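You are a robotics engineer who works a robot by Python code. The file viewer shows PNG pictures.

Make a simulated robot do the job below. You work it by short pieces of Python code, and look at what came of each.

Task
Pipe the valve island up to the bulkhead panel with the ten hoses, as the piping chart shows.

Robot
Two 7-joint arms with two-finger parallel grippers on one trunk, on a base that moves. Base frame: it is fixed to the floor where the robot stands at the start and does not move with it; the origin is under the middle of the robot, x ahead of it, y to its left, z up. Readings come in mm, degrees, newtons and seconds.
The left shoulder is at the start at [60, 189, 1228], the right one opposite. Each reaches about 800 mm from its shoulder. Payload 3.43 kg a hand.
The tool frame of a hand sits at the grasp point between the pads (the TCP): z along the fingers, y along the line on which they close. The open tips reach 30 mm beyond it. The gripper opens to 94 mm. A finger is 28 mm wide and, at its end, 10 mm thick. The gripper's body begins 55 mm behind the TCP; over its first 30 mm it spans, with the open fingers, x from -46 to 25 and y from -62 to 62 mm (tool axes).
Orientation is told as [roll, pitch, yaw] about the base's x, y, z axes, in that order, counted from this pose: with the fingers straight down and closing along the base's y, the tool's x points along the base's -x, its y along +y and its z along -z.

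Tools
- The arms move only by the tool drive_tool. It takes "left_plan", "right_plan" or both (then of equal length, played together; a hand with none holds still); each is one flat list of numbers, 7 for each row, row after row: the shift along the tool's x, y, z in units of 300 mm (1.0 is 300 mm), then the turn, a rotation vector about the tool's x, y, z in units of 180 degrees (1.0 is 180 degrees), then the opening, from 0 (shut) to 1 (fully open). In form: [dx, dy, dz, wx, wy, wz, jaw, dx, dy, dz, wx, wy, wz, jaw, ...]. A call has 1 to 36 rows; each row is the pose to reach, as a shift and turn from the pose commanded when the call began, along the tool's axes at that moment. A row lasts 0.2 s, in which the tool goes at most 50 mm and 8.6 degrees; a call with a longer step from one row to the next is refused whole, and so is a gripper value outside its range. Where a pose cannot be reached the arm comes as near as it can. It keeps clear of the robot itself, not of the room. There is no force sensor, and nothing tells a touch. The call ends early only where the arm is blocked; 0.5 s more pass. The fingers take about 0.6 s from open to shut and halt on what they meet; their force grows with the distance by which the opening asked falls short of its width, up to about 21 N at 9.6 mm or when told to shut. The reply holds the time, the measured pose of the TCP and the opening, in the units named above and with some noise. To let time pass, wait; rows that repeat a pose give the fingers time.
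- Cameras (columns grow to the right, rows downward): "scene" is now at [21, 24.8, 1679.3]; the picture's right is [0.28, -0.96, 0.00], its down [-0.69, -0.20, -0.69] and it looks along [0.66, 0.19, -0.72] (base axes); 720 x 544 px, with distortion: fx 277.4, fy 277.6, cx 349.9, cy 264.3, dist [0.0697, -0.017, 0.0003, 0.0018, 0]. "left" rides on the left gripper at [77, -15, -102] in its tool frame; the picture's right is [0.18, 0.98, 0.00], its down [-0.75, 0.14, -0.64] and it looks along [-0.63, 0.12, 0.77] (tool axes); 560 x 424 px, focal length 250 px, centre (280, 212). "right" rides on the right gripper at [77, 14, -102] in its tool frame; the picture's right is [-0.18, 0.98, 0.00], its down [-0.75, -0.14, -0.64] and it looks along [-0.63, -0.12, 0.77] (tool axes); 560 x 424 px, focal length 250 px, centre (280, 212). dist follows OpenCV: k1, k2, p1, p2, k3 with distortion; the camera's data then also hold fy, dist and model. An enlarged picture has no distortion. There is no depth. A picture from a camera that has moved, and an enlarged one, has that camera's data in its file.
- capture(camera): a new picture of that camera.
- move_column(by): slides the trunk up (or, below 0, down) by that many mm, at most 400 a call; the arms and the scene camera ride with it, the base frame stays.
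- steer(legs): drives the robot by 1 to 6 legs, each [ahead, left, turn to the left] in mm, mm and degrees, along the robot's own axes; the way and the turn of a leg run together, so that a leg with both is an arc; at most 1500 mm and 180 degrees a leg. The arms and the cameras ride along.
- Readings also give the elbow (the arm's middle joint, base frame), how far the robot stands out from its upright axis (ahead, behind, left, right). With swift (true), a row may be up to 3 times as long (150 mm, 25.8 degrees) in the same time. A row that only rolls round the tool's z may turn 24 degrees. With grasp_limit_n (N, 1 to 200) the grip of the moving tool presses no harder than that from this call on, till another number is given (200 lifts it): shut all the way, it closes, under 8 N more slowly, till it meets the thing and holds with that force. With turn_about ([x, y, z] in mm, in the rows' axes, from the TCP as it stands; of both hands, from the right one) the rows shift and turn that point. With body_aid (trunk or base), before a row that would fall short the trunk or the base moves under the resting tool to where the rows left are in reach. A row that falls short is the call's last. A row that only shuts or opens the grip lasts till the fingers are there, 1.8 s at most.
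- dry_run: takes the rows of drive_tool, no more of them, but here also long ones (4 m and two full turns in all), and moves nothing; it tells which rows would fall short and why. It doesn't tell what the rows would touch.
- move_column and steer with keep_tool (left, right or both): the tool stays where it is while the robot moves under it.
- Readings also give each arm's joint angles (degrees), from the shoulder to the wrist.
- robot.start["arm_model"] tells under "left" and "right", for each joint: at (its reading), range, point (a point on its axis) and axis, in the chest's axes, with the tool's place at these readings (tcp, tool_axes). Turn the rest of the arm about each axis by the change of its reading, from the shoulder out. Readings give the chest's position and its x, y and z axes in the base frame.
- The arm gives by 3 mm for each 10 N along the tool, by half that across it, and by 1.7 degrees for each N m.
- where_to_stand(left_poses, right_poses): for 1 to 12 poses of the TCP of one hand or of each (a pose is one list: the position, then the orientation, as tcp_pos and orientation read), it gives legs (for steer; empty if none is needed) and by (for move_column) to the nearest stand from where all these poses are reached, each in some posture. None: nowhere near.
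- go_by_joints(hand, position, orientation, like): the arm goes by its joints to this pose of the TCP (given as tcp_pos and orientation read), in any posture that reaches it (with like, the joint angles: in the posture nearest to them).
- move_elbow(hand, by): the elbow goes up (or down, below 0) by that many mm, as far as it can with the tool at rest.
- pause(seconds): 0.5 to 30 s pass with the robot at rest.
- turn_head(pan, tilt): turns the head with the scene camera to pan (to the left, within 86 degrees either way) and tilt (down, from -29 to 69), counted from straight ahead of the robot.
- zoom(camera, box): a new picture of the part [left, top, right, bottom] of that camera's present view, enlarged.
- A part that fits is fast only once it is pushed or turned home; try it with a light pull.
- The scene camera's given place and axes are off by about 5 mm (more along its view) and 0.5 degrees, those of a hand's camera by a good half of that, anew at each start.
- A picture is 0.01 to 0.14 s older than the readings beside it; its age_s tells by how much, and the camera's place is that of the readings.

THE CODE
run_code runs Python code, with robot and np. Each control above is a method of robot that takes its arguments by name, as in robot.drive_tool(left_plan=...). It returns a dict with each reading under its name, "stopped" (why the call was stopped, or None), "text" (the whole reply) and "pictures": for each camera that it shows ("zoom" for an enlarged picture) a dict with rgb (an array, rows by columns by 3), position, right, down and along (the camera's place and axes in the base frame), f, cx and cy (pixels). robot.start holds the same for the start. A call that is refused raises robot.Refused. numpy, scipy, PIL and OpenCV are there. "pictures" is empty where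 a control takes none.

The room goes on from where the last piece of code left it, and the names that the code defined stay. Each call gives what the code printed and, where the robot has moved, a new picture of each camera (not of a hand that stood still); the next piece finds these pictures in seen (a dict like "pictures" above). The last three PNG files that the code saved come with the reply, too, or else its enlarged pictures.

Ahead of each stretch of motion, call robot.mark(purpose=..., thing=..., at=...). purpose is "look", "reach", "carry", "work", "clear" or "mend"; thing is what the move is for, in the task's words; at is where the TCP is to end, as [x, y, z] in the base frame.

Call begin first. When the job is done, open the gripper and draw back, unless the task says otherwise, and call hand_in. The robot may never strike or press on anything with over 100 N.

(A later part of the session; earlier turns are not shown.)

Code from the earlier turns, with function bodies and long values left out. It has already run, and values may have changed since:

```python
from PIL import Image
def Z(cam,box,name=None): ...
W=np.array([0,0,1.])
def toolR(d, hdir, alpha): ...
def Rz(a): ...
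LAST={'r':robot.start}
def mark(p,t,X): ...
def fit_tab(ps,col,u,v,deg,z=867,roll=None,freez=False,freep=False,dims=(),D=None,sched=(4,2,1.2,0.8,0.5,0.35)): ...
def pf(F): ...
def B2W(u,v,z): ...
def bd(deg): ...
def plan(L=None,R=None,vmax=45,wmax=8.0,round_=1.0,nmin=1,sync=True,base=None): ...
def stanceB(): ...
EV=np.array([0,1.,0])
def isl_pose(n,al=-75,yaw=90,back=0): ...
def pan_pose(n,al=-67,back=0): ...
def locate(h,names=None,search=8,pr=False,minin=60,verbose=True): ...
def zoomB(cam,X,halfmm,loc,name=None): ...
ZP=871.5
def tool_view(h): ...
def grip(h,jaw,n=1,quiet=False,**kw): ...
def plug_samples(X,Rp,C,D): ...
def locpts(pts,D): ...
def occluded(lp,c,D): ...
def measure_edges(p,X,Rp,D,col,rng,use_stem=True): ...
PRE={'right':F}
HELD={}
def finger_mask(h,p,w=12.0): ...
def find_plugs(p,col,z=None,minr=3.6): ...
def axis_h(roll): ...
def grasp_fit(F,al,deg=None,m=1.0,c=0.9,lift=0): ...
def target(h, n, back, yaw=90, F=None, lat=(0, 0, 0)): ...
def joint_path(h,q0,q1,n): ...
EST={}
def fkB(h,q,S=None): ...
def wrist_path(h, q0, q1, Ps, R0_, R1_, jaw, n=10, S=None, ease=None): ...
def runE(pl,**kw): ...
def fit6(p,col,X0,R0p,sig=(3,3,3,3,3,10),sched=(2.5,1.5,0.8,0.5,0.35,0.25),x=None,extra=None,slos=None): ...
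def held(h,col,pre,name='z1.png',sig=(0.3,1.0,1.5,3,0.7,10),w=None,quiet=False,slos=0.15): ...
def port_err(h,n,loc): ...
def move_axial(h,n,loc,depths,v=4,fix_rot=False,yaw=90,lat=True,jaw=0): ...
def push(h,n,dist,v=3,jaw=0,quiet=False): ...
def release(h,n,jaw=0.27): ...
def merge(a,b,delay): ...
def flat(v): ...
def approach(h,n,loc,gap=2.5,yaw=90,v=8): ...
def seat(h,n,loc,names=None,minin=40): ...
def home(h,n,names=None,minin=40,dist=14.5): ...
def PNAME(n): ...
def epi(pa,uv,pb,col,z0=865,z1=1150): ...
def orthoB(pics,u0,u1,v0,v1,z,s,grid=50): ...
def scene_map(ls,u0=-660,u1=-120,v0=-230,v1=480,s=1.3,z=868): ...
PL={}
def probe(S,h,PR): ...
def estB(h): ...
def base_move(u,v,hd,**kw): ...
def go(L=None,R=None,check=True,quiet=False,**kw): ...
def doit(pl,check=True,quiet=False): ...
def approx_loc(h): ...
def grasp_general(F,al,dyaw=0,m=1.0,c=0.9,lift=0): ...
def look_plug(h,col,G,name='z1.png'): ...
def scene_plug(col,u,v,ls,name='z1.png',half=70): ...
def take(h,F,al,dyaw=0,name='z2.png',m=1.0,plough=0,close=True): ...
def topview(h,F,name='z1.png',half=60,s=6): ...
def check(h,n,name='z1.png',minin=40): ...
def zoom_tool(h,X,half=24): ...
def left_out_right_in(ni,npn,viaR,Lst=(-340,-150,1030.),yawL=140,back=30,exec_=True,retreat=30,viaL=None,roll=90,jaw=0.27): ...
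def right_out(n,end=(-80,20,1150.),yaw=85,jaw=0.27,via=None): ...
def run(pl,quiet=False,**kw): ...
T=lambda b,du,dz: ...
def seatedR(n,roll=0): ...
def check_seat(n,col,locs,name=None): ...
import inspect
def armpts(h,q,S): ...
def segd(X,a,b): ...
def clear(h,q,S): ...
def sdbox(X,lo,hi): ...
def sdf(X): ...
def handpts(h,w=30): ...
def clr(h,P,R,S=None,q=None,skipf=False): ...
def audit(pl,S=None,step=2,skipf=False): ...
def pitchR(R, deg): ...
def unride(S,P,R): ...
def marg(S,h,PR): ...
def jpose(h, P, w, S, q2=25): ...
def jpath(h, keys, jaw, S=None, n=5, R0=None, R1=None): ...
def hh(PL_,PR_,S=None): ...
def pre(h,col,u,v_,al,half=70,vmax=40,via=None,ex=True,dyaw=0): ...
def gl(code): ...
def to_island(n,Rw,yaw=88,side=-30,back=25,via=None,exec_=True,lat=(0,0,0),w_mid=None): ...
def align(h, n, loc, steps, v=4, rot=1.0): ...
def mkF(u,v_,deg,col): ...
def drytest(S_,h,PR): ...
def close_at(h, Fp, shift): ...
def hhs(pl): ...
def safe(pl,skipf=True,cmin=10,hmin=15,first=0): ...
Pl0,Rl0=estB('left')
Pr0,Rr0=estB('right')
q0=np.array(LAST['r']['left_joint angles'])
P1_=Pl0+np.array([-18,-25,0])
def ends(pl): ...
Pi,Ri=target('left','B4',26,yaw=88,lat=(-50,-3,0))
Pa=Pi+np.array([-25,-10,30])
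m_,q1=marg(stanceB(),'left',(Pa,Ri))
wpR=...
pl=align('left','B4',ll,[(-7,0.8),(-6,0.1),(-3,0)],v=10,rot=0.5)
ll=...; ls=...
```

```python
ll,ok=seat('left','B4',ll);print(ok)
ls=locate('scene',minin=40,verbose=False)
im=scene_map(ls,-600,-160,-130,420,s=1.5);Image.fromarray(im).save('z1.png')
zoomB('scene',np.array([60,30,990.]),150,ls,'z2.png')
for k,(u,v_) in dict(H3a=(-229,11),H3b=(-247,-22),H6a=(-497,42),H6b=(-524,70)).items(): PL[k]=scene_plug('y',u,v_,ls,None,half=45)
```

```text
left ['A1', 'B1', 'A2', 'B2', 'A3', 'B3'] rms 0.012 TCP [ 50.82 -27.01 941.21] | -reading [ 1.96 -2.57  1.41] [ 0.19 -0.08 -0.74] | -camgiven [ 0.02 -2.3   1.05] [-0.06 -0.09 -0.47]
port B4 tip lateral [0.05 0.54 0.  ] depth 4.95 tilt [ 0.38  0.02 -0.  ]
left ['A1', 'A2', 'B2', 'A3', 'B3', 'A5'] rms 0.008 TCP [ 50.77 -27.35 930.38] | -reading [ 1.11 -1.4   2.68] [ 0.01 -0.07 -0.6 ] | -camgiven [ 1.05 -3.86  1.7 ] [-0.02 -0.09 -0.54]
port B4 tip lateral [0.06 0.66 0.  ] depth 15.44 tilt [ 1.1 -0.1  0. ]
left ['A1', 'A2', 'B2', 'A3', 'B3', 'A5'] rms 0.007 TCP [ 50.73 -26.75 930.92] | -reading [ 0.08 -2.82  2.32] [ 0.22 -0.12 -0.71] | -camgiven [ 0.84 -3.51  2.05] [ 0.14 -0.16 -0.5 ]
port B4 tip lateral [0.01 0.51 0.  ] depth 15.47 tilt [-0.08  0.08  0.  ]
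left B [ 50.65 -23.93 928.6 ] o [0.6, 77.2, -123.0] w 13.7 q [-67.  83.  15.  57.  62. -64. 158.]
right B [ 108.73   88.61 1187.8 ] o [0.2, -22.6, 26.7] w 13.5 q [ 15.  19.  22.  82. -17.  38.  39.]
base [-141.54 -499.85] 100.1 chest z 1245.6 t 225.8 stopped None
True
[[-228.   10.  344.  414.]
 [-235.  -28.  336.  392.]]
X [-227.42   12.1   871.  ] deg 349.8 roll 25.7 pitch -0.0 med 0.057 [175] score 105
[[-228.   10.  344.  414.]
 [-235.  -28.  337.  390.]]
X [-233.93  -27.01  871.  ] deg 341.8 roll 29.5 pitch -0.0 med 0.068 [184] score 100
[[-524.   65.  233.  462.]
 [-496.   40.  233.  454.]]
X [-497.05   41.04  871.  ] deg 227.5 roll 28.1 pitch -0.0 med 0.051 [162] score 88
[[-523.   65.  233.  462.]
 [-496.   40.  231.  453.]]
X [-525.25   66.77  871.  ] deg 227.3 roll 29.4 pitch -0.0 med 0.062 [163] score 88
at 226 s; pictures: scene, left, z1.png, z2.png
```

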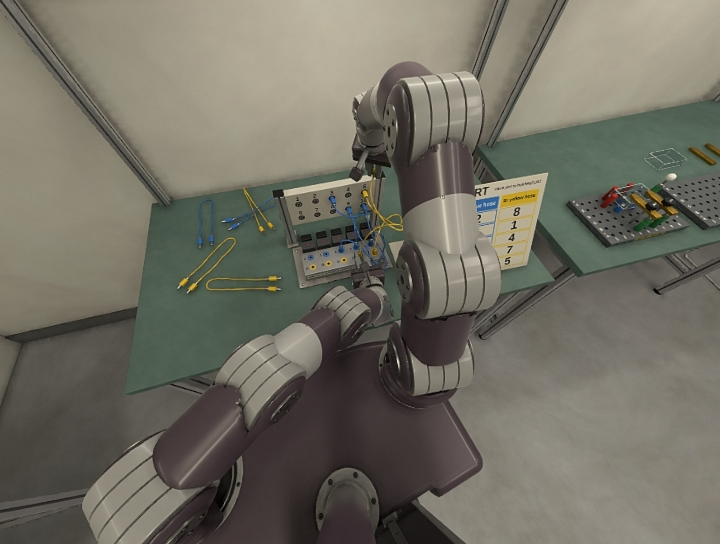

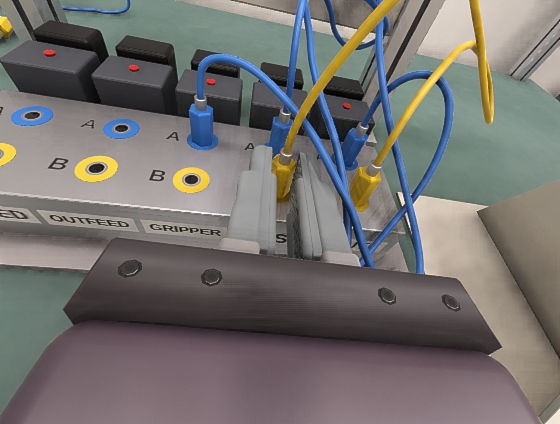

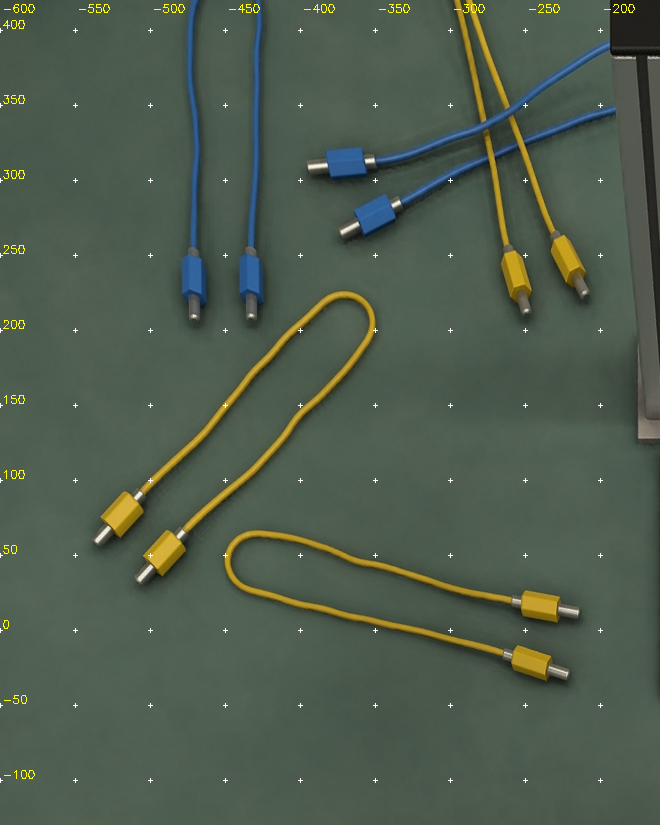

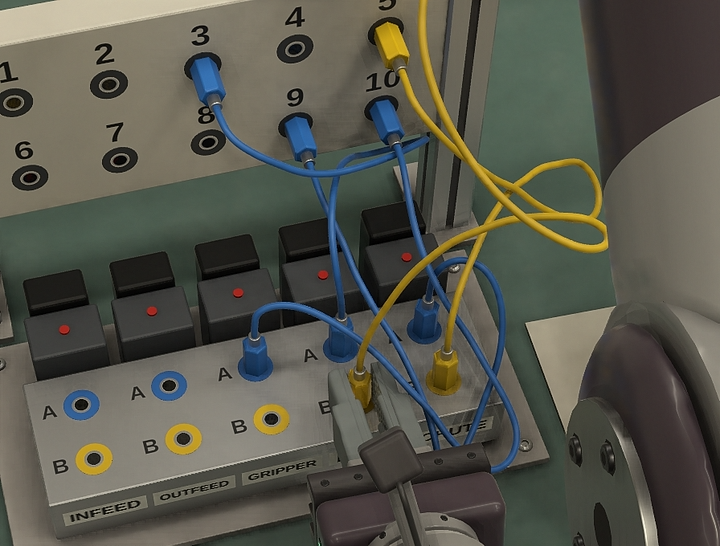

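```python
S=stanceB()
for h,k,al in(('right','H3b',-75),('left','H3a',-77)):
    G=grasp_general(PL[k],al);m,q=marg(S,h,G);print(h,int(m),np.round(q),clr(h,*G,S,q,True))
print(marg(S,'left',isl_pose('B3',-77,92,-7)),marg(S,'right',pan_pose('P4',-75,-7)))
src=inspect.getsource(left_out_right_in).replace("d=dry(pl)\n    if exec_ and 'every row' in d['text']:","ok=safe(pl,cmin=3);PLAST[0]=pl\n    if exec_ and ok:");exec(src);PLAST=[None]
ok=left_out_right_in('B4','P7',viaR=[((110,-45,125),-15),((22,-30,45),0)],Lst=(-430,-150,1030.),yawL=115,exec_=False)
audit(PLAST[0])
```

```text
right 0 [-30.  86. -12.  64.  -9.  56. 155.] (np.float64(79.7570659495085), 'table')
left 16 [ -15.   77.   -4.   72.   21.   38. -112.] (np.float64(78.36789866392772), 'panel')
(np.float64(14.779146918666868), array([-64.18,  71.  ,  44.03,  40.1 ,  63.76, -64.36, 157.22])) (np.float64(22.48890150957171), array([12.07, 47.  ,  1.68, 83.82,  0.95, 32.51, -2.7 ]))
held right dx [ 0.16  1.17  0.41  0.19 -0.13 31.38] X [-13.09   0.16  33.91] tip [-26.89   0.13  39.79] alpha -66.9 med 0.023 n 85 score 69
[ -51.78   85.61 1019.86] (np.float64(45.3191991608405), array([ -1.79,  38.  ,  22.13,  88.69, -28.37,   9.68,  38.87]))
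hand-hand 198 204 184 139 75 33 29 65 115 164 215 267 min 25 | left margin 15 clear 34 table at 0 | right margin 19 clear 34 panel at 16 OK
dry 23 rows: left hand would fall short: row 1, 2 (row 1: the arm would meet the robot's body; short by 6.0 mm and 0.0 degrees; another posture of the arm reaches the last pose; with body_aid the robot looks for a place from which the rows are in reach)
left 0:m17/i1 2:m15/i8 4:m25/i25 6:m37/i40 8:m45/i55 10:m50/i72 12:m44/i88 14:m38/i106 16:m35/t118 18:m32/t121 20:m32/t125 22:m32/t131 23:m32/t133
right 0:m19/p72 2:m19/p72 4:m19/p72 6:m25/p65 8:m35/p69 10:m41/p65 12:m45/p59 14:m45/p45 16:m45/p30 18:m45/p30 20:m45/p30 22:m45/p30 23:m45/p30
hand-hand min 26 at 11
at 226 s; pictures: scene, 1994_zoom.png
```

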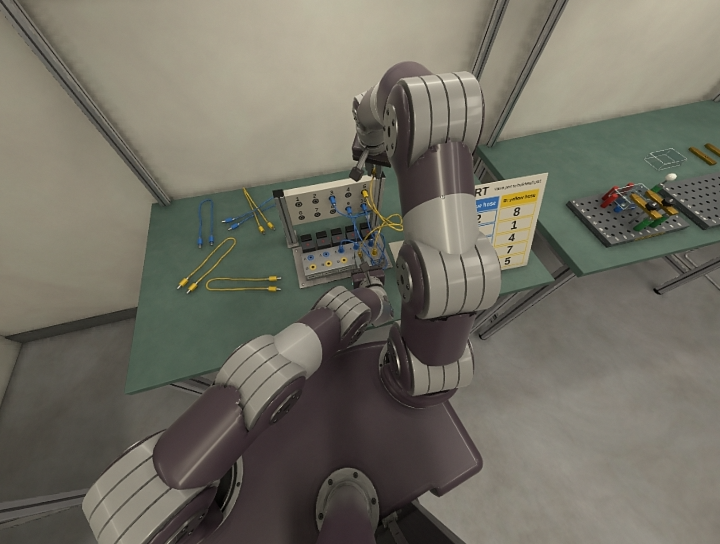

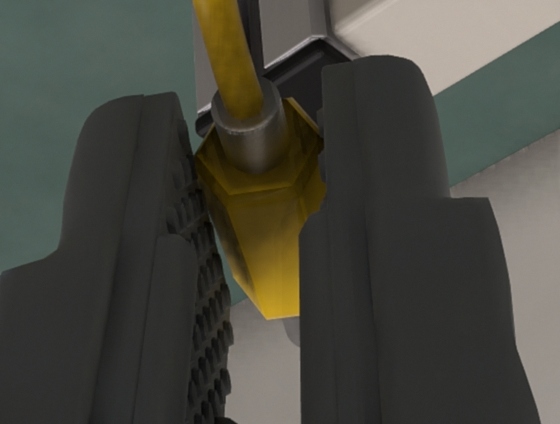

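```python
def left_out_right_in(ni,npn,viaR,Lst=(-340,-150,1030.),yawL=140,back=30,exec_=True,retreat=20,up=14,viaL=None,roll=90,jaw=0.27,delay=6,lat=(0,0,0),wmid=None):
    Pl0,Rl0=EST['left'];Pl0=Pl0-3*W;Lst=np.array(Lst,float);Rls=toolR(bd(yawL),W,-78)
    q0=np.array(LAST['r']['left_joint angles']);m1,q1=marg(stanceB(),'left',(Lst,Rls))
    Pb=Pl0-retreat*flat(Rl0[:,2])+up*W
    if wmid is None: wp=wrist_path('left',q0,q1,[Pb]+(viaL or [Pb+np.array([-35,-18,35]),np.array([Pb[0]-150,-85,1015.])])+[Lst],Rl0,Rls,0.32)
    else: wp=jpath('left',[(Pb,q0[4:],q0[1]),(Pb+np.array([-45,-20,42]),q0[4:]*0.8+np.array(wmid)*0.2,q0[1]*0.8+6),((Pb+Lst)/2+np.array([-20,-15,35]),wmid,30),(Lst,q1[4:],q1[1])],0.32,R0=Rl0,R1=Rls,n=4)
    plL=plan(L=[(Pb,Rl0,jaw,15)]+wp,base={'left':(Pl0,Rl0)},round_=0.7);plL['left'][0]=(Pl0,Rl0,jaw);plL['left']=[(P,R,max(j,jaw)) for P,R,j in plL['left']]
    HELD['right']=held('right',PRE['right']['col'],PRE['right'],name=None)
    Pp,Rp_=target('right',npn,back,yaw=roll,lat=lat);print(Pp,marg(stanceB(),'right',(Pp,Rp_)))
    plR=plan(R=[(Pp+np.array(v,float),Rz(a)@Rp_,0) for v,a in viaR]+[(Pp,Rp_,0,15)],vmax=30,base={'right':estB('right')})
    pl=merge(plL,plR,delay);ok=safe(pl,cmin=3);PLAST[0]=pl
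    if exec_ and ok:
        mark('clear','hose in '+PNAME(ni),B2W(*Lst));release('left',ni,jaw)
        mark('carry','hose to bulkhead port '+PNAME(npn),B2W(*Pp));runE(pl);return True
    return False
ok=left_out_right_in('B4','P7',viaR=[((110,-45,125),-15),((22,-30,45),0)],Lst=(-430,-150,1030.),yawL=115,delay=7)
if ok:
    lr=check('right','P7')
    ls=locate('scene',minin=40,verbose=False)
    if ls['C'] is not None: zoomB('scene',np.array([30,40,980.]),150,ls,'z2.png')
```

```text
held right dx [  0.16   1.17   0.41   0.18  -0.13 -28.63] X [-13.09   0.16  33.91] tip [-26.89   0.13  39.78] alpha -66.9 med 0.022 n 85 score 68
[ -51.78   85.61 1019.87] (np.float64(45.29564001860686), array([ -1.79,  38.  ,  22.13,  88.67, -28.28,   9.7 ,  38.78]))
hand-hand 198 190 167 150 115 67 51 64 111 165 216 268 min 51 | left margin 15 clear 34 table at 0 | right margin 19 clear 34 panel at 18 OK
dry 23 rows: every row is in reach
left B [-431.11 -153.26 1028.6 ] o [-0.2, -12.1, 84.5] w 29.8 q [  4.  39.  -7. 139.  37.  -4. -26.]
right B [ -55.37   87.21 1016.5 ] o [0.0, -22.6, 58.6] w 13.5 q [ -2.  32.  37.  78. -22.  12.  33.]
base [-141.57 -499.99] 100.1 chest z 1251.5 t 232.4 stopped None
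  err left [-1.11 -3.26 -1.4 ] [ 0.14 -0.14  0.89]
  err right [-3.59  1.59 -3.37] [-0.47 -0.   -0.13]
held right dx [  0.07   1.17   0.41   0.32  -0.32 -28.51] X [-13.09   0.07  33.91] tip [-26.88  -0.01  39.82] alpha -66.8 med 0.029 n 80 score 65
right ['P6', 'P7', 'A3', 'P8', 'A4', 'P9', 'P5', 'P10'] rms 0.014 TCP [ -53.63   85.86 1018.72] | -reading [ 1.75 -1.35  2.22] [ 0.13  0.01 -0.29] | -camgiven [ 3.01 -0.85  2.72] [-0.19 -0.14 -0.21]
port P7 tip lateral [-1.42  0.   -1.42] depth -14.91 tilt [-0.48  0.   -0.6 ]
at 232 s; pictures: scene, right, left, z1.png, z2.png
```

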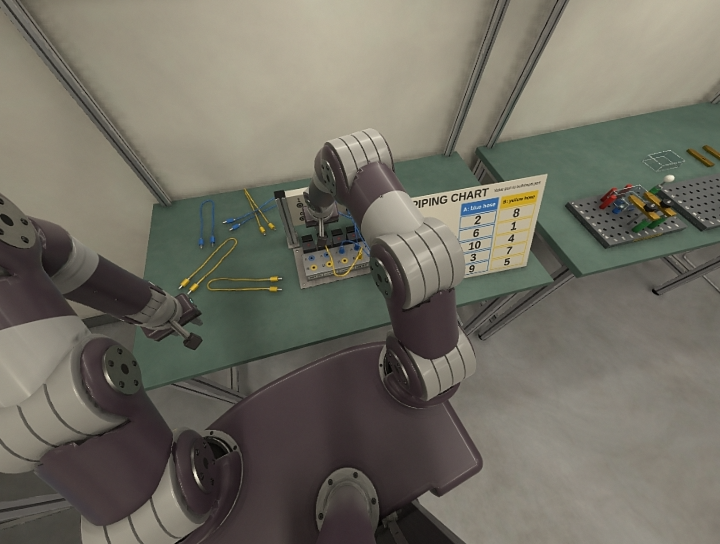

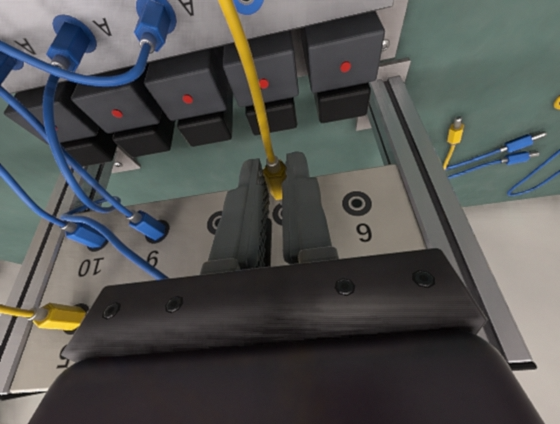

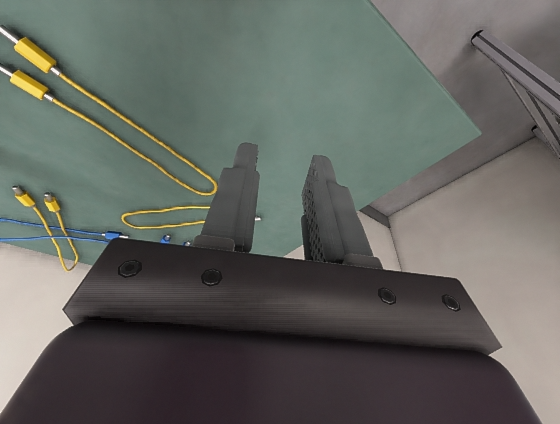

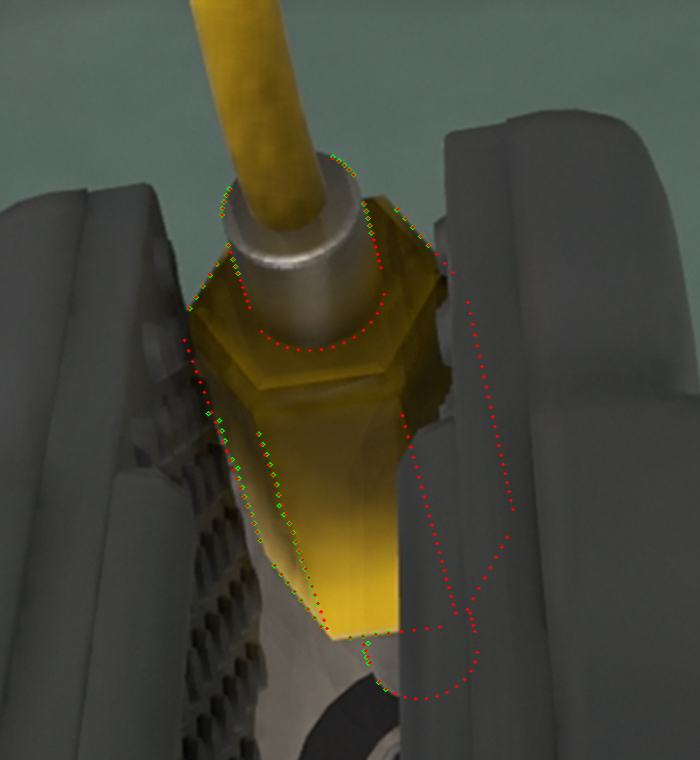

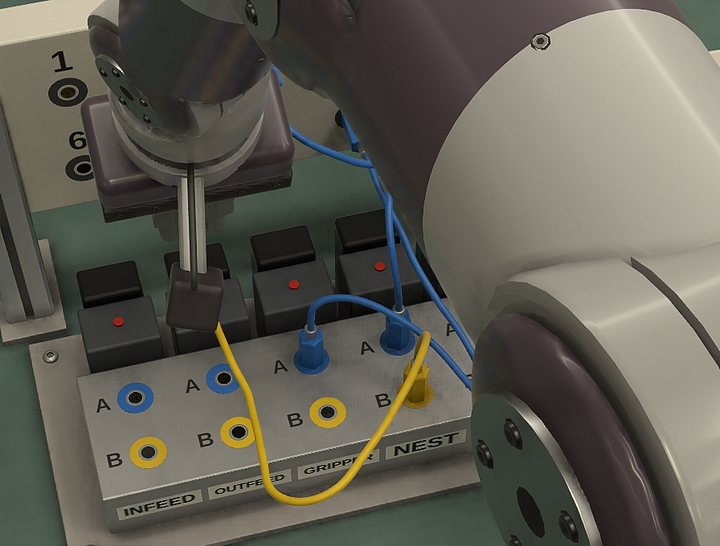

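```python
lr,ok=seat('right','P7',lr);print(ok)
```

```text
right ['P6', 'P8', 'P9', 'P5', 'P10'] rms 0.005 TCP [ -52.06  107.02 1020.4 ] | -reading [ 1.88 -0.86  2.8 ] [ 0.08  0.05 -0.36] | -camgiven [ 2.71 -1.83  3.07] [ 0.   -0.17 -0.08]
port P7 tip lateral [0.05 0.   0.16] depth 6.19 tilt [-0.63  0.   -0.47]
right ['P6', 'P8', 'P9', 'P5', 'P10'] rms 0.005 TCP [ -51.82  115.56 1020.42] | -reading [ 3.21 -1.03  2.82] [-0.06  0.02 -0.35] | -camgiven [ 1.75 -0.18  2.59] [-0.08 -0.03 -0.07]
port P7 tip lateral [0.08 0.   0.07] depth 14.66 tilt [-0.77  0.   -0.29]
right ['P6', 'P8', 'P9', 'P5', 'P10'] rms 0.005 TCP [ -51.77  115.07 1019.92] | -reading [ 3.17 -0.99  2.82] [-0.06  0.05 -0.38] | -camgiven [ 1.8  -0.39  2.73] [-0.01 -0.09 -0.02]
port P7 tip lateral [0.06 0.   0.21] depth 14.58 tilt [ 0.13  0.   -0.28]
left B [-430.72 -153.14 1027.6 ] o [0.0, -11.8, 84.7] w 29.8 q [  4.  40.  -8. 140.  42.  -4. -30.]
right B [ -54.94  116.06 1017.1 ] o [0.3, -23.4, 58.9] w 13.5 q [ -1.  37.  31.  74. -16.  14.  25.]
base [-141.59 -499.77] 100.1 chest z 1250.4 t 236.2 stopped None
True
at 236 s; pictures: scene, right, 2071_zoom.png, 2072_zoom.png, 2073_zoom.png
```

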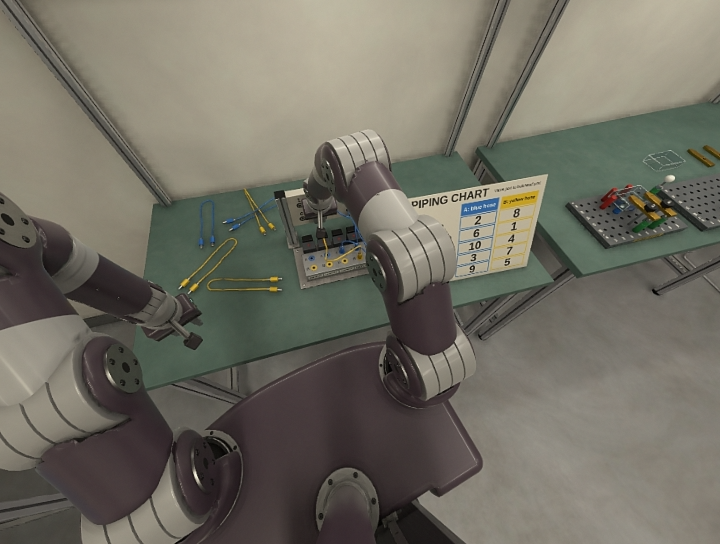

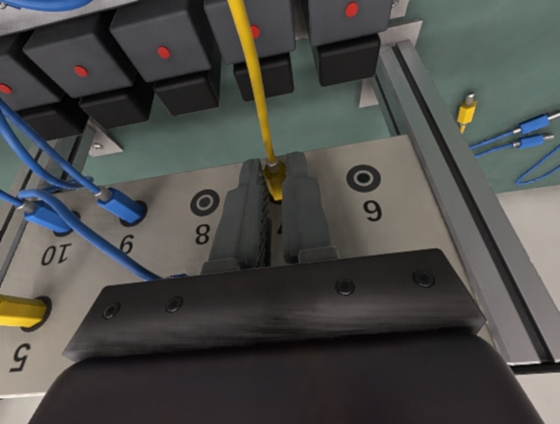

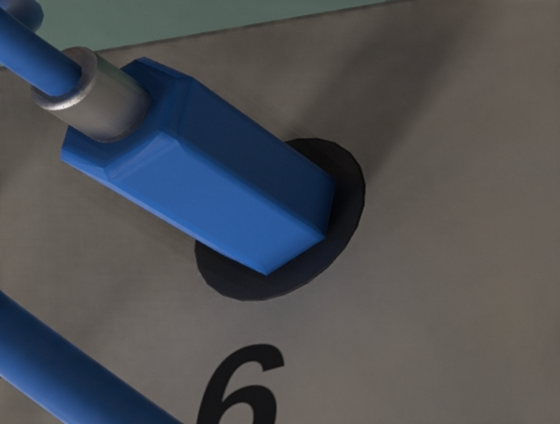

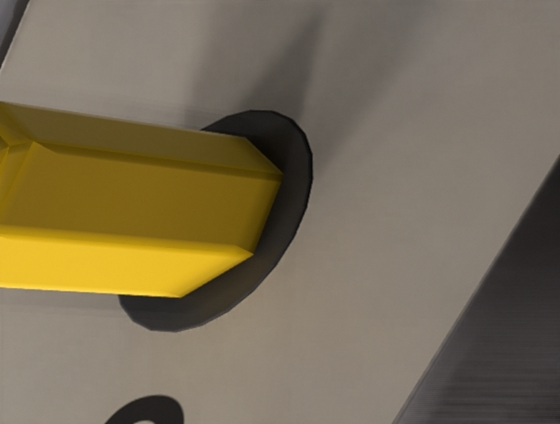

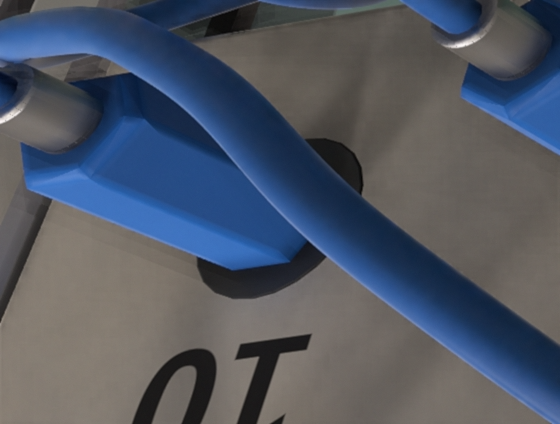

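```python
def right_out(n,wps,mk,jaw=0.27,L=None,ex=True,delayL=0):
    P0,R0c=EST['right'];P0=P0+3*EV;up=-R0c[:,2]
    pl=plan(R=[(P0+26*up-6*EV,R0c,jaw,18),(P0+55*up+np.array([-15,-18,0]),R0c,0.32)]+wps,base={'right':(P0,R0c)},round_=0.7,vmax=42)
    pl['right']=[(P,R,max(j,jaw)) for P,R,j in pl['right']]
    if L: pl=merge(pl,plan(L=L,base={'left':estB('left')},vmax=42),delayL)
    PLAST[0]=pl;ok=safe(pl,cmin=2)
    if ok and ex:
        mark('clear','hose in bulkhead port '+PNAME(n),B2W(*(P0+55*up)));release('right',n,jaw);mark(*mk,B2W(*wps[-1][0]));runE(pl)
    return ok
G=grasp_general(PL['H3b'],-80,lift=25);print(marg(stanceB(),'right',G),marg(stanceB(),'right',(G[0]-25*W,G[1])))
wps=[(np.array([-150,10,1060.]),toolR(bd(40),W,-72),0.32),(G[0]+np.array([8,2,45]),toolR(bd(-10),W,-82),0.32),(G[0],G[1],0.32,18)]
right_out('P7',wps,('reach','yellow hose plug'),ex=False);audit(PLAST[0])
```

```text
(np.float64(7.527961716702649), array([-28.85,  80.  , -13.67,  74.86,  -7.35,  47.47, 152.49])) (np.float64(8.528004275975675), array([-28.85,  83.  , -11.91,  71.1 ,  -7.47,  46.47, 152.66]))
hand-hand 294 292 285 264 237 212 188 166 146 128 113 103 94 90 91 95 90 86 82 min 82 | right margin 7 clear 3 panel at 0 OK
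dry 18 rows: every row is in reach
right 0:m40/p0 2:m41/p26 4:m35/p50 6:m28/p61 8:m20/p67 10:m14/p69 12:m12/p78 14:m10/i86 16:m9/t60 18:m7/t25
at 236 s; pictures: scene
```

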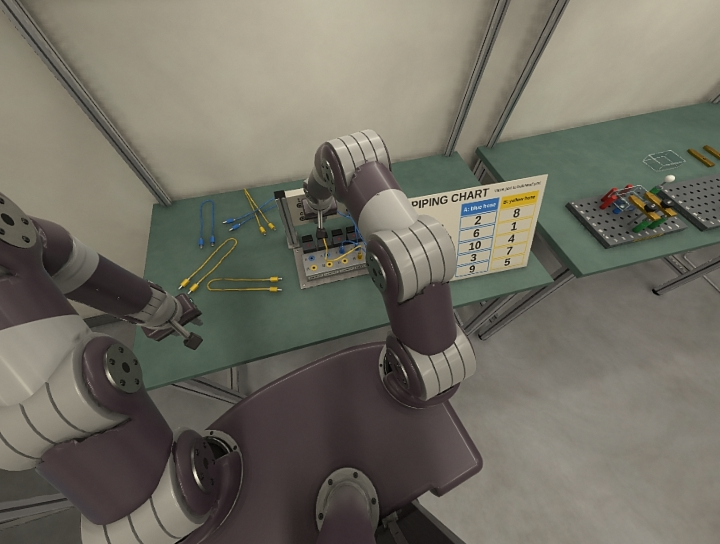

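```python
if right_out('P7',wps,('reach','yellow hose plug')):
    F=look_plug('right','y',PL['H3b'])
    ls=locate('scene',minin=40,verbose=False)
    if ls['C'] is not None: pB=zoomB('scene',np.array([0,20,970.]),140,ls,'z2.png')
```

```text
hand-hand 294 292 285 264 237 212 188 166 146 128 113 103 94 90 91 95 90 86 82 min 82 | right margin 7 clear 3 panel at 0 OK
dry 18 rows: every row is in reach
left B [-431.76 -153.54 1028.3 ] o [0.0, -11.8, 84.7] w 29.8 q [  4.  40.  -8. 140.  41.  -4. -30.]
right B [-251.96  -19.9   920.  ] o [0.3, -9.7, -49.0] w 29.8 q [-28.  60.  28.  49.  -7.  51. 151.]
base [-141.57 -499.99] 100.1 chest z 1250.7 t 241.7 stopped None
  err right [ 0.97  0.88 -1.28] [0.37 0.19 0.61]
X [-235.14  -27.35  870.51] deg 341.4 roll 29.7 pitch -0.2 med 0.009 [169] score 159
at 242 s; pictures: scene, right, z1.png, z2.png
```

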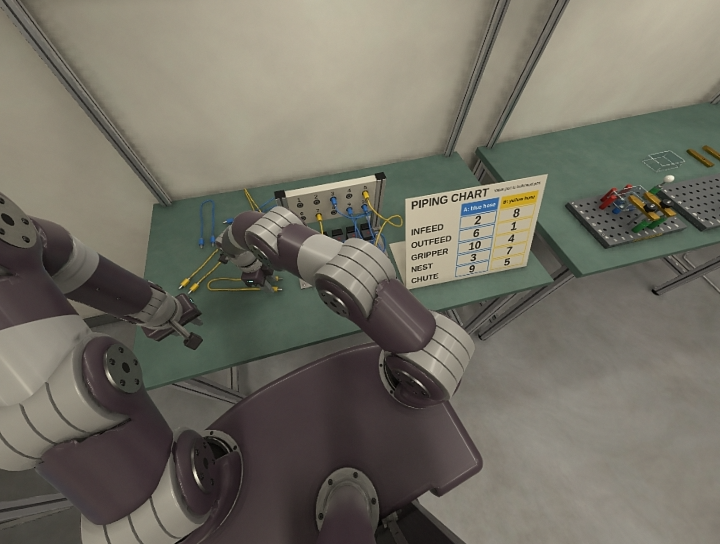

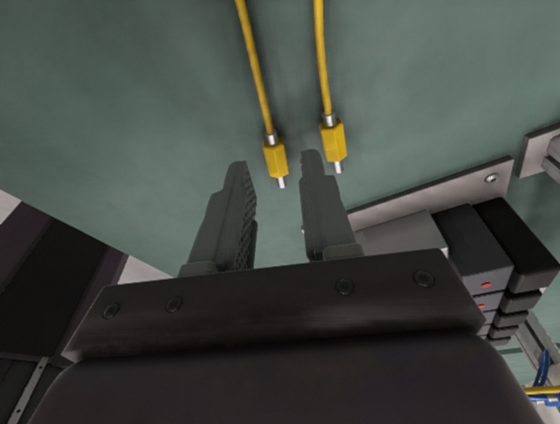

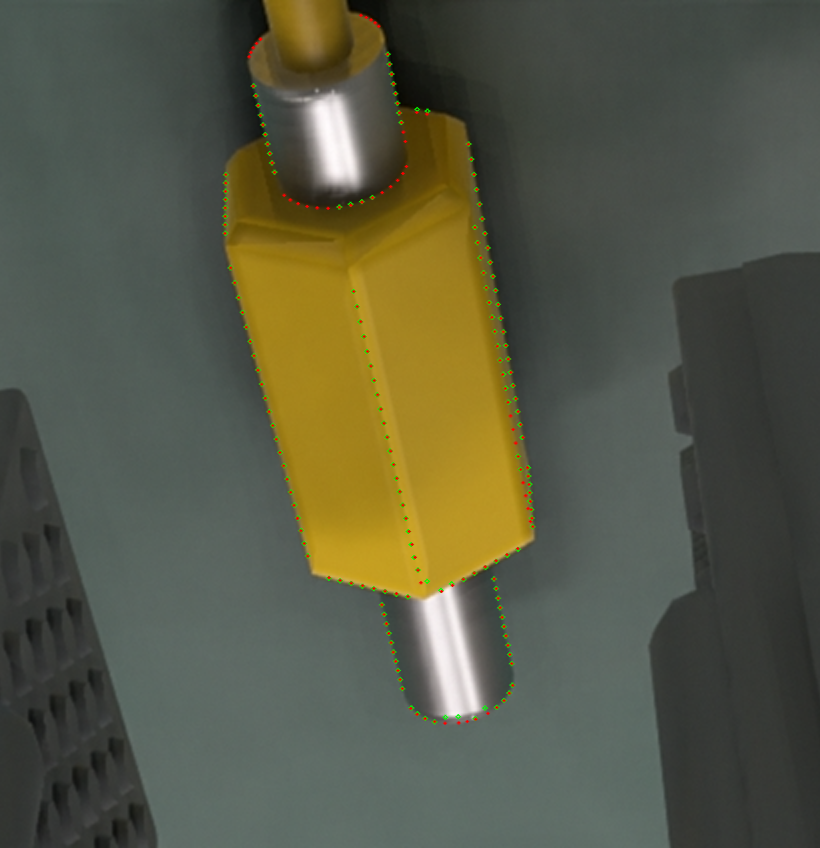

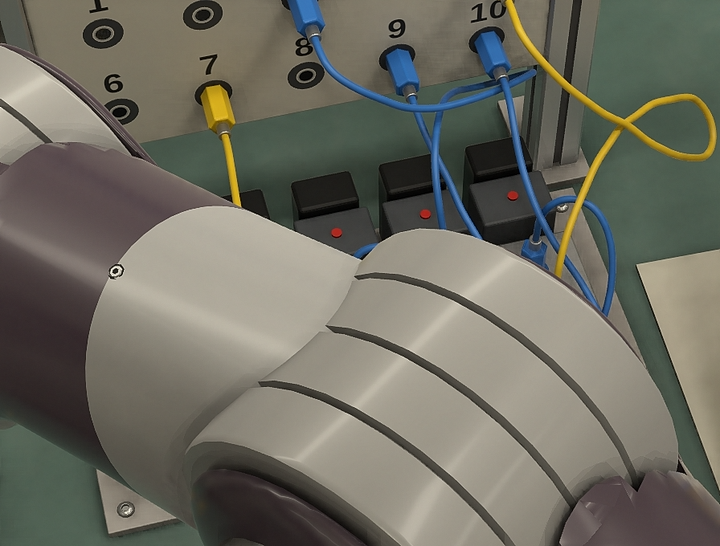

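```python
take('right',F,-80)
Pr0,Rr0=estB('right');S=stanceB()
GLs=[grasp_general(mkF(-227,12,dg,'y'),-77) for dg in(350,15,40)]
res=[]
for u in range(-260,-80,20):
  for v_ in range(-200,-60,20):
    for dy in(0,30,60,90):
      for pt in(0,20):
        PR=(np.array([u,v_,925.]),pitchR(Rz(dy)@Rr0,pt));m,q=marg(S,'right',PR)
        if m<4: continue
        c=clr('right',*PR,S,q)[0]
        if c<15: continue
        c2=[hh(G,PR) for G in GLs];res.append((min(min(c2),30)-0.1*max(0,u+250)-0.03*abs(v_)-0.05*dy,u,v_,dy,pt,int(m),int(c),*[int(x) for x in c2]))
res.sort(reverse=True)
for x in res[:14]: print(np.round(x,1))
```

```text
dry 2 rows: every row is in reach
inhand right dx [-0.47  0.64 -0.38  0.12  0.07 -0.01] X [-15.06  -0.46  27.57] tip [-29.83  -0.44  30.2 ] alpha -79.9 med 0.008 n 161 score 153
left B [-431.71 -153.63 1028.3 ] o [0.0, -11.8, 84.6] w 29.8 q [  4.  40.  -8. 140.  41.  -4. -30.]
right B [-252.99  -19.94  894.3 ] o [0.0, -9.8, -49.6] w 12.0 q [-29.  66.  27.  46.  -7.  50. 152.]
base [-141.57 -499.99] 100.1 chest z 1250.7 t 243.1 stopped None
held right dx [ 0.21  0.38  0.15 -4.81  0.99 -0.62] X [-15.27   0.21  27.22] tip [-30.2    0.47  28.61] alpha -84.7 med 0.018 n 57 score 41
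[  22.5 -260.  -200.    30.    20.    30.    22.    44.    43.    31. ]
[  21.5 -240.  -200.    30.    20.    30.    22.    50.    48.    37. ]
[  21. -220. -200.    0.   20.   35.   24.   47.   45.   35.]
[  21. -260. -200.   60.   20.   20.   22.   53.   50.   37.]
[  20.2 -200.  -160.     0.    20.    34.    24.    44.    43.    33. ]
[  20.1 -220.  -180.    30.    20.    30.    22.    50.    49.    39. ]
[  20.1 -260.  -180.    90.    20.    34.    25.    48.    45.    31. ]
[  20. -240. -200.   60.   20.   26.   22.   54.   50.   36.]
[  19.6 -200.  -180.     0.    20.    34.    24.    54.    52.    42. ]
[  19.5 -220.  -200.    30.    20.    30.    22.    60.    58.    47. ]
[  19.5 -220.  -200.    30.     0.    24.    29.    47.    49.    33. ]
[  19.5 -260.  -200.    90.    20.    32.    25.    63.    57.    44. ]
[  19.1 -240.  -180.    90.    20.    37.    25.    55.    52.    38. ]
[  19. -200. -200.    0.   20.   35.   24.   61.   59.   48.]
at 243 s; pictures: scene, right, z2.png
```

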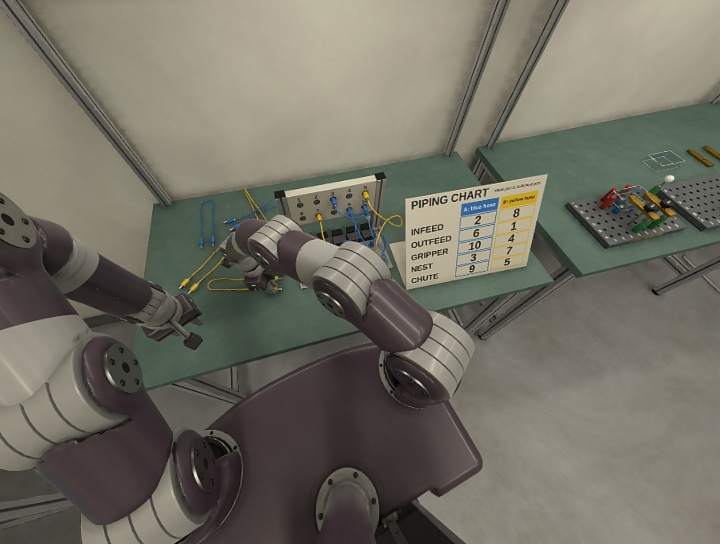

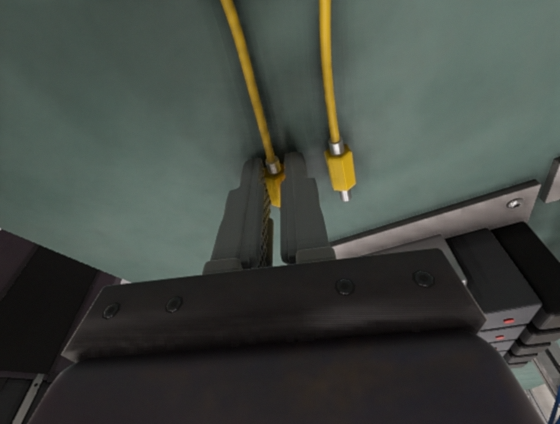

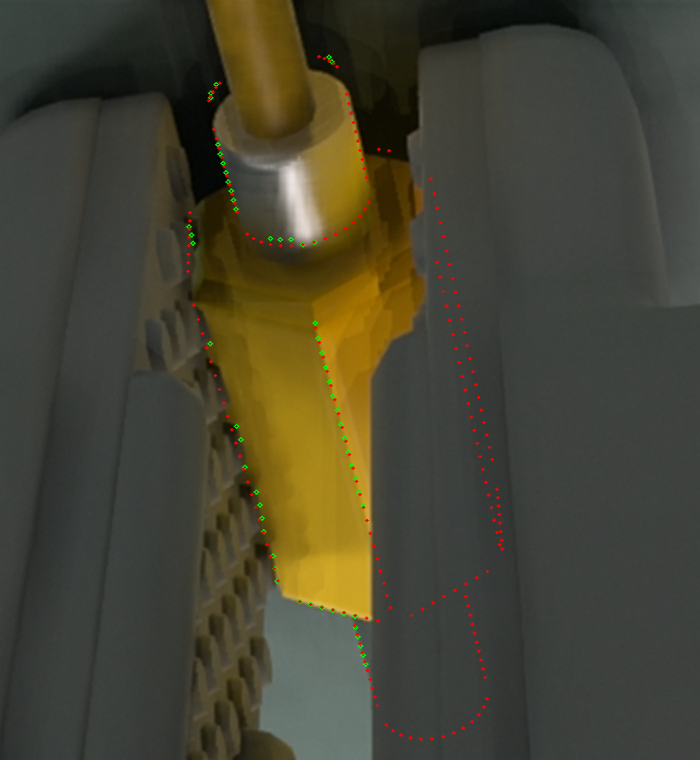

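```python
Pl0,Rl0=estB('left');q0=np.array(LAST['r']['left_joint angles'])
RA=(np.array([-215,-178,930.]),pitchR(Rz(20)@Rr0,15))
Lw=(np.array([-275,10,1000.]),toolR(bd(15),W,-77));q1=marg(S,'left',Lw)[1];print(q1)
wpL=wrist_path('left',q0,q1,[Pl0,np.array([-385,-20,1040.]),Lw[0]],Rl0,Lw[1],0.32)
pl=plan(L=wpL,R=[(Pr0+np.array([0,-8,16]),Rr0,0,12),(RA[0],RA[1],0,24)],base={h:estB(h) for h in('left','right')},vmax=38,sync=False)
if safe(pl):
    mark('reach','second plug of the yellow hose',B2W(-245,15,897));runE(pl)
    HELD['right']=held('right','y',PRE['right'],name='z2.png')
    p=zoomB('left',np.array([-240,10,871.]),80,approx_loc('left'),'z1.png');print(np.round(find_plugs(p,'y')))
```

```text
[-12.14  59.    -4.15  89.17  22.5   34.19 -91.45]
hand-hand 80 57 33 20 18 30 55 75 76 69 62 55 49 43 min 18 | left margin 20 clear 109 panel at 13 | right margin 5 clear 80 island at 0 OK
dry 13 rows: right hand would fall short: row 8, 9, 10, 11, 12, 13 (row 8: joint 3, 7 at its end (1 is at the shoulder); short by 9.0 mm and 1.0 degrees; another posture of the arm reaches the last pose; with body_aid the robot looks for a place from which the rows are in reach)
at 243 s; pictures: scene
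```

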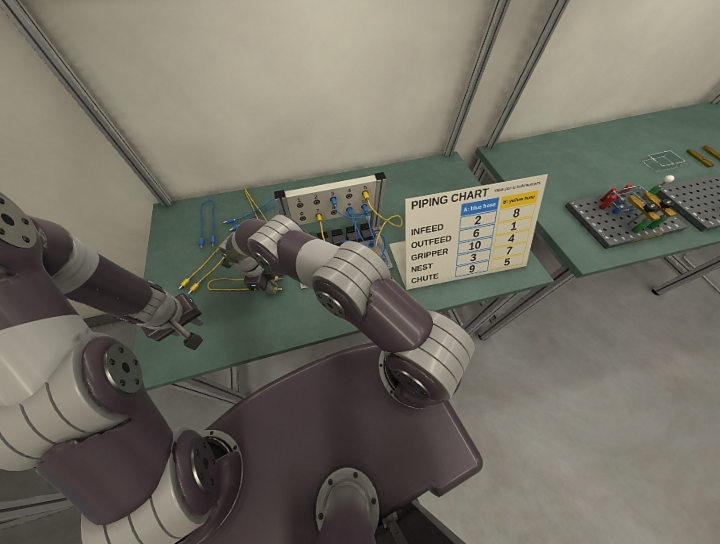

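```python
wpL=wrist_path('left',q0,q1,[Pl0,np.array([-440,-70,1040.]),np.array([-385,0,1035.]),Lw[0]],Rl0,Lw[1],0.32)
for P_,dy,pt in (((-210,-185,930),45,5),((-205,-190,930),35,0),((-210,-185,930),60,10)):
    RA=(np.array(P_,float),pitchR(Rz(dy)@Rr0,pt));print(marg(S,'right',RA),[int(hh(G,RA)) for G in GLs])
    pl=plan(L=wpL,R=[(Pr0+np.array([0,-8,16]),Rr0,0,12),(RA[0],RA[1],0,24)],base={h:estB(h) for h in('left','right')},vmax=38,sync=False)
    ok=safe(pl,hmin=25)
    if ok: break
if ok:
    mark('reach','second plug of the yellow hose',B2W(-245,15,897));runE(pl)
    HELD['right']=held('right','y',PRE['right'],name='z2.png')
    p=zoomB('left',np.array([-240,10,871.]),80,approx_loc('left'),'z1.png');print(np.round(find_plugs(p,'y')))
```

```text
(np.float64(22.662701121986572), array([-45.36,  20.  ,  67.52,  73.43, -32.03,  24.42, 149.34])) [56, 59, 45]
hand-hand 80 63 49 45 39 43 56 76 93 108 103 100 96 88 min 39 | left margin 20 clear 109 panel at 13 | right margin 8 clear 80 island at 0 OK
dry 13 rows: every row is in reach
left B [-277.56    8.41  996.9 ] o [-0.3, -13.0, -15.6] w 29.8 q [-12.  64. -16.  96.  23.  34. -91.]
right B [-208.81 -184.64  925.6 ] o [4.9, -12.1, -5.6] w 12.0 q [-45.  24.  58.  84. -39.  21. 157.]
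base [-141.57 -499.99] 100.1 chest z 1243.9 t 246.3 stopped None
  err left [-2.56 -1.59 -3.1 ] [-0.33 -0.08  0.77]
  err right [ 1.19  0.36 -4.4 ] [0.33 0.04 0.34]
held right dx [ 0.1   0.11  0.13 -0.47 -0.11 -5.24] X [-15.21   0.1   27.48] tip [-30.     0.07  30.  ] alpha -80.3 med 0.030 n 74 score 53
[[-219.   19.   40.  371.]]
at 246 s; pictures: scene, right, left, z2.png, z1.png
```

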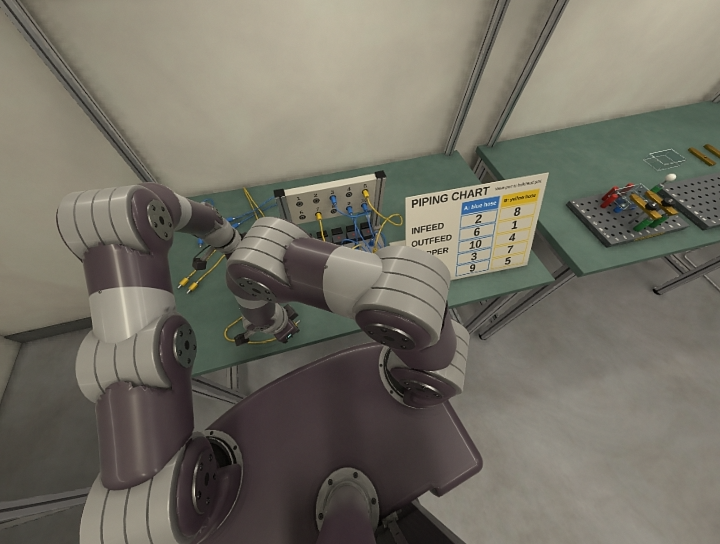

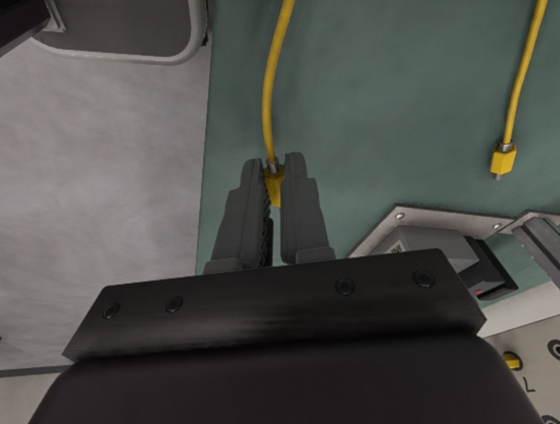

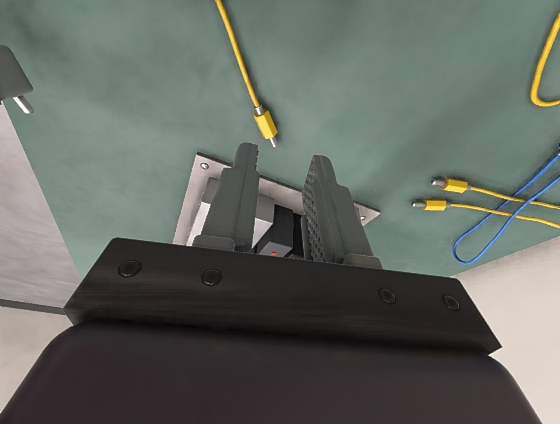

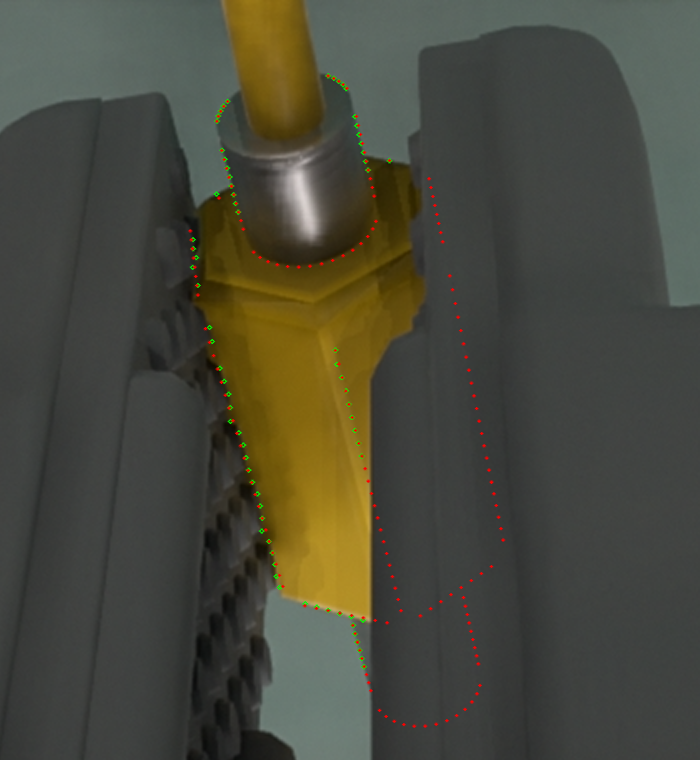

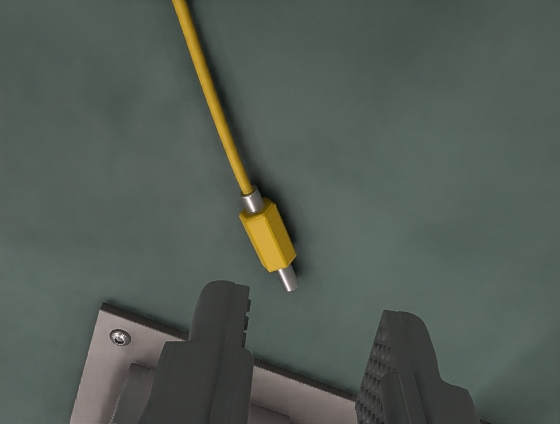

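```python
def pre(h,col,u,v_,al,half=70,vmax=40,via=None,ex=True,dyaw=0,hmin=15):
    loc=approx_loc(h);p=zoomB(h,np.array([u,v_,871.]),half,loc);c=find_plugs(p,col);c=min(c,key=lambda c:np.hypot(c[0]-u,c[1]-v_))
    p=zoomB(h,np.array([c[0],c[1],871.]),30,loc);F=max([fit_tab([p],col,c[0],c[1],c[2],z=ZP-0.5,roll=ro,sched=(3,1.5,.8,.5)) for ro in(0,30)],key=lambda F:F['score']);pf(F);F['col']=col
    G=grasp_general(F,al,dyaw,lift=25)
    pl=plan(**{h[0].upper():(via or [])+[(G[0]+25*W,G[1],0.32),(G[0],G[1],0.32,18)]},base={h:estB(h)},vmax=vmax)
    o='left' if h=='right' else 'right';Gd=(G[0]-25*W,G[1]);g=hh(*((estB(o),Gd) if h=='right' else (Gd,estB(o))));print('hh at grasp %.0f'%g,'margin at grasp',int(marg(stanceB(),h,Gd)[0]),'clear',clr(h,*Gd,skipf=True))
    ok=safe(pl,hmin=hmin) and g>=hmin and F['score']>70
    if ex and ok:
        mark('reach',dict(y='yellow',b='blue')[col]+' hose plug',B2W(*Gd[0]));runE(pl);F=look_plug(h,col,F);F['there']=True
    return F
F=pre('left','y',-219,19,-77)
if F.get('there'): take('left',F,-77)
```

```text
X [-220.54   18.15  871.  ] deg 45.0 roll -1.2 pitch 0.0 med 0.030 [192] score 136
hh at grasp 43 margin at grasp 38 clear (np.float64(61.66800063784805), 'island')
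hand-hand 88 83 76 65 56 53 50 min 50 | left margin 20 clear 83 island at 6 OK
dry 6 rows: every row is in reach
left B [-237.      0.13  919.2 ] o [-0.1, -12.9, 14.4] w 29.8 q [-19.  70. -11.  96.  29.  16. -62.]
right B [-208.38 -184.96  925.7 ] o [4.9, -12.1, -5.6] w 12.0 q [-45.  24.  58.  84. -39.  21. 157.]
base [-141.57 -499.99] 100.1 chest z 1243.8 t 248.1 stopped None
  err left [-1.35 -2.89 -3.41] [-0.14  0.    0.73]
X [-220.56   18.97  872.21] deg 45.0 roll -0.6 pitch -0.1 med 0.017 [183] score 162
dry 2 rows: every row is in reach
inhand left dx [-0.19 -1.31 -0.98 -0.04  0.05  0.07] X [-13.67  -0.83  31.5 ] tip [-28.29  -0.81  34.87] alpha -77.0 med 0.015 n 169 score 152
left B [-238.29    2.62  896.6 ] o [-0.1, -12.9, 14.4] w 13.6 q [-19.  73. -10.  93.  31.  15. -65.]
right B [-208.38 -184.96  925.7 ] o [4.9, -12.1, -5.6] w 12.0 q [-45.  24.  58.  84. -39.  21. 157.]
base [-141.57 -499.99] 100.1 chest z 1243.8 t 249.5 stopped None
held left dx [ -0.71   0.96   0.47  -3.12  -1.65 -28.82] X [-14.34  -0.71  30.67] tip [-29.11  -1.14  33.24] alpha -80.1 med 0.018 n 94 score 73
at 250 s; pictures: scene, left, z1.png, z2.png
```

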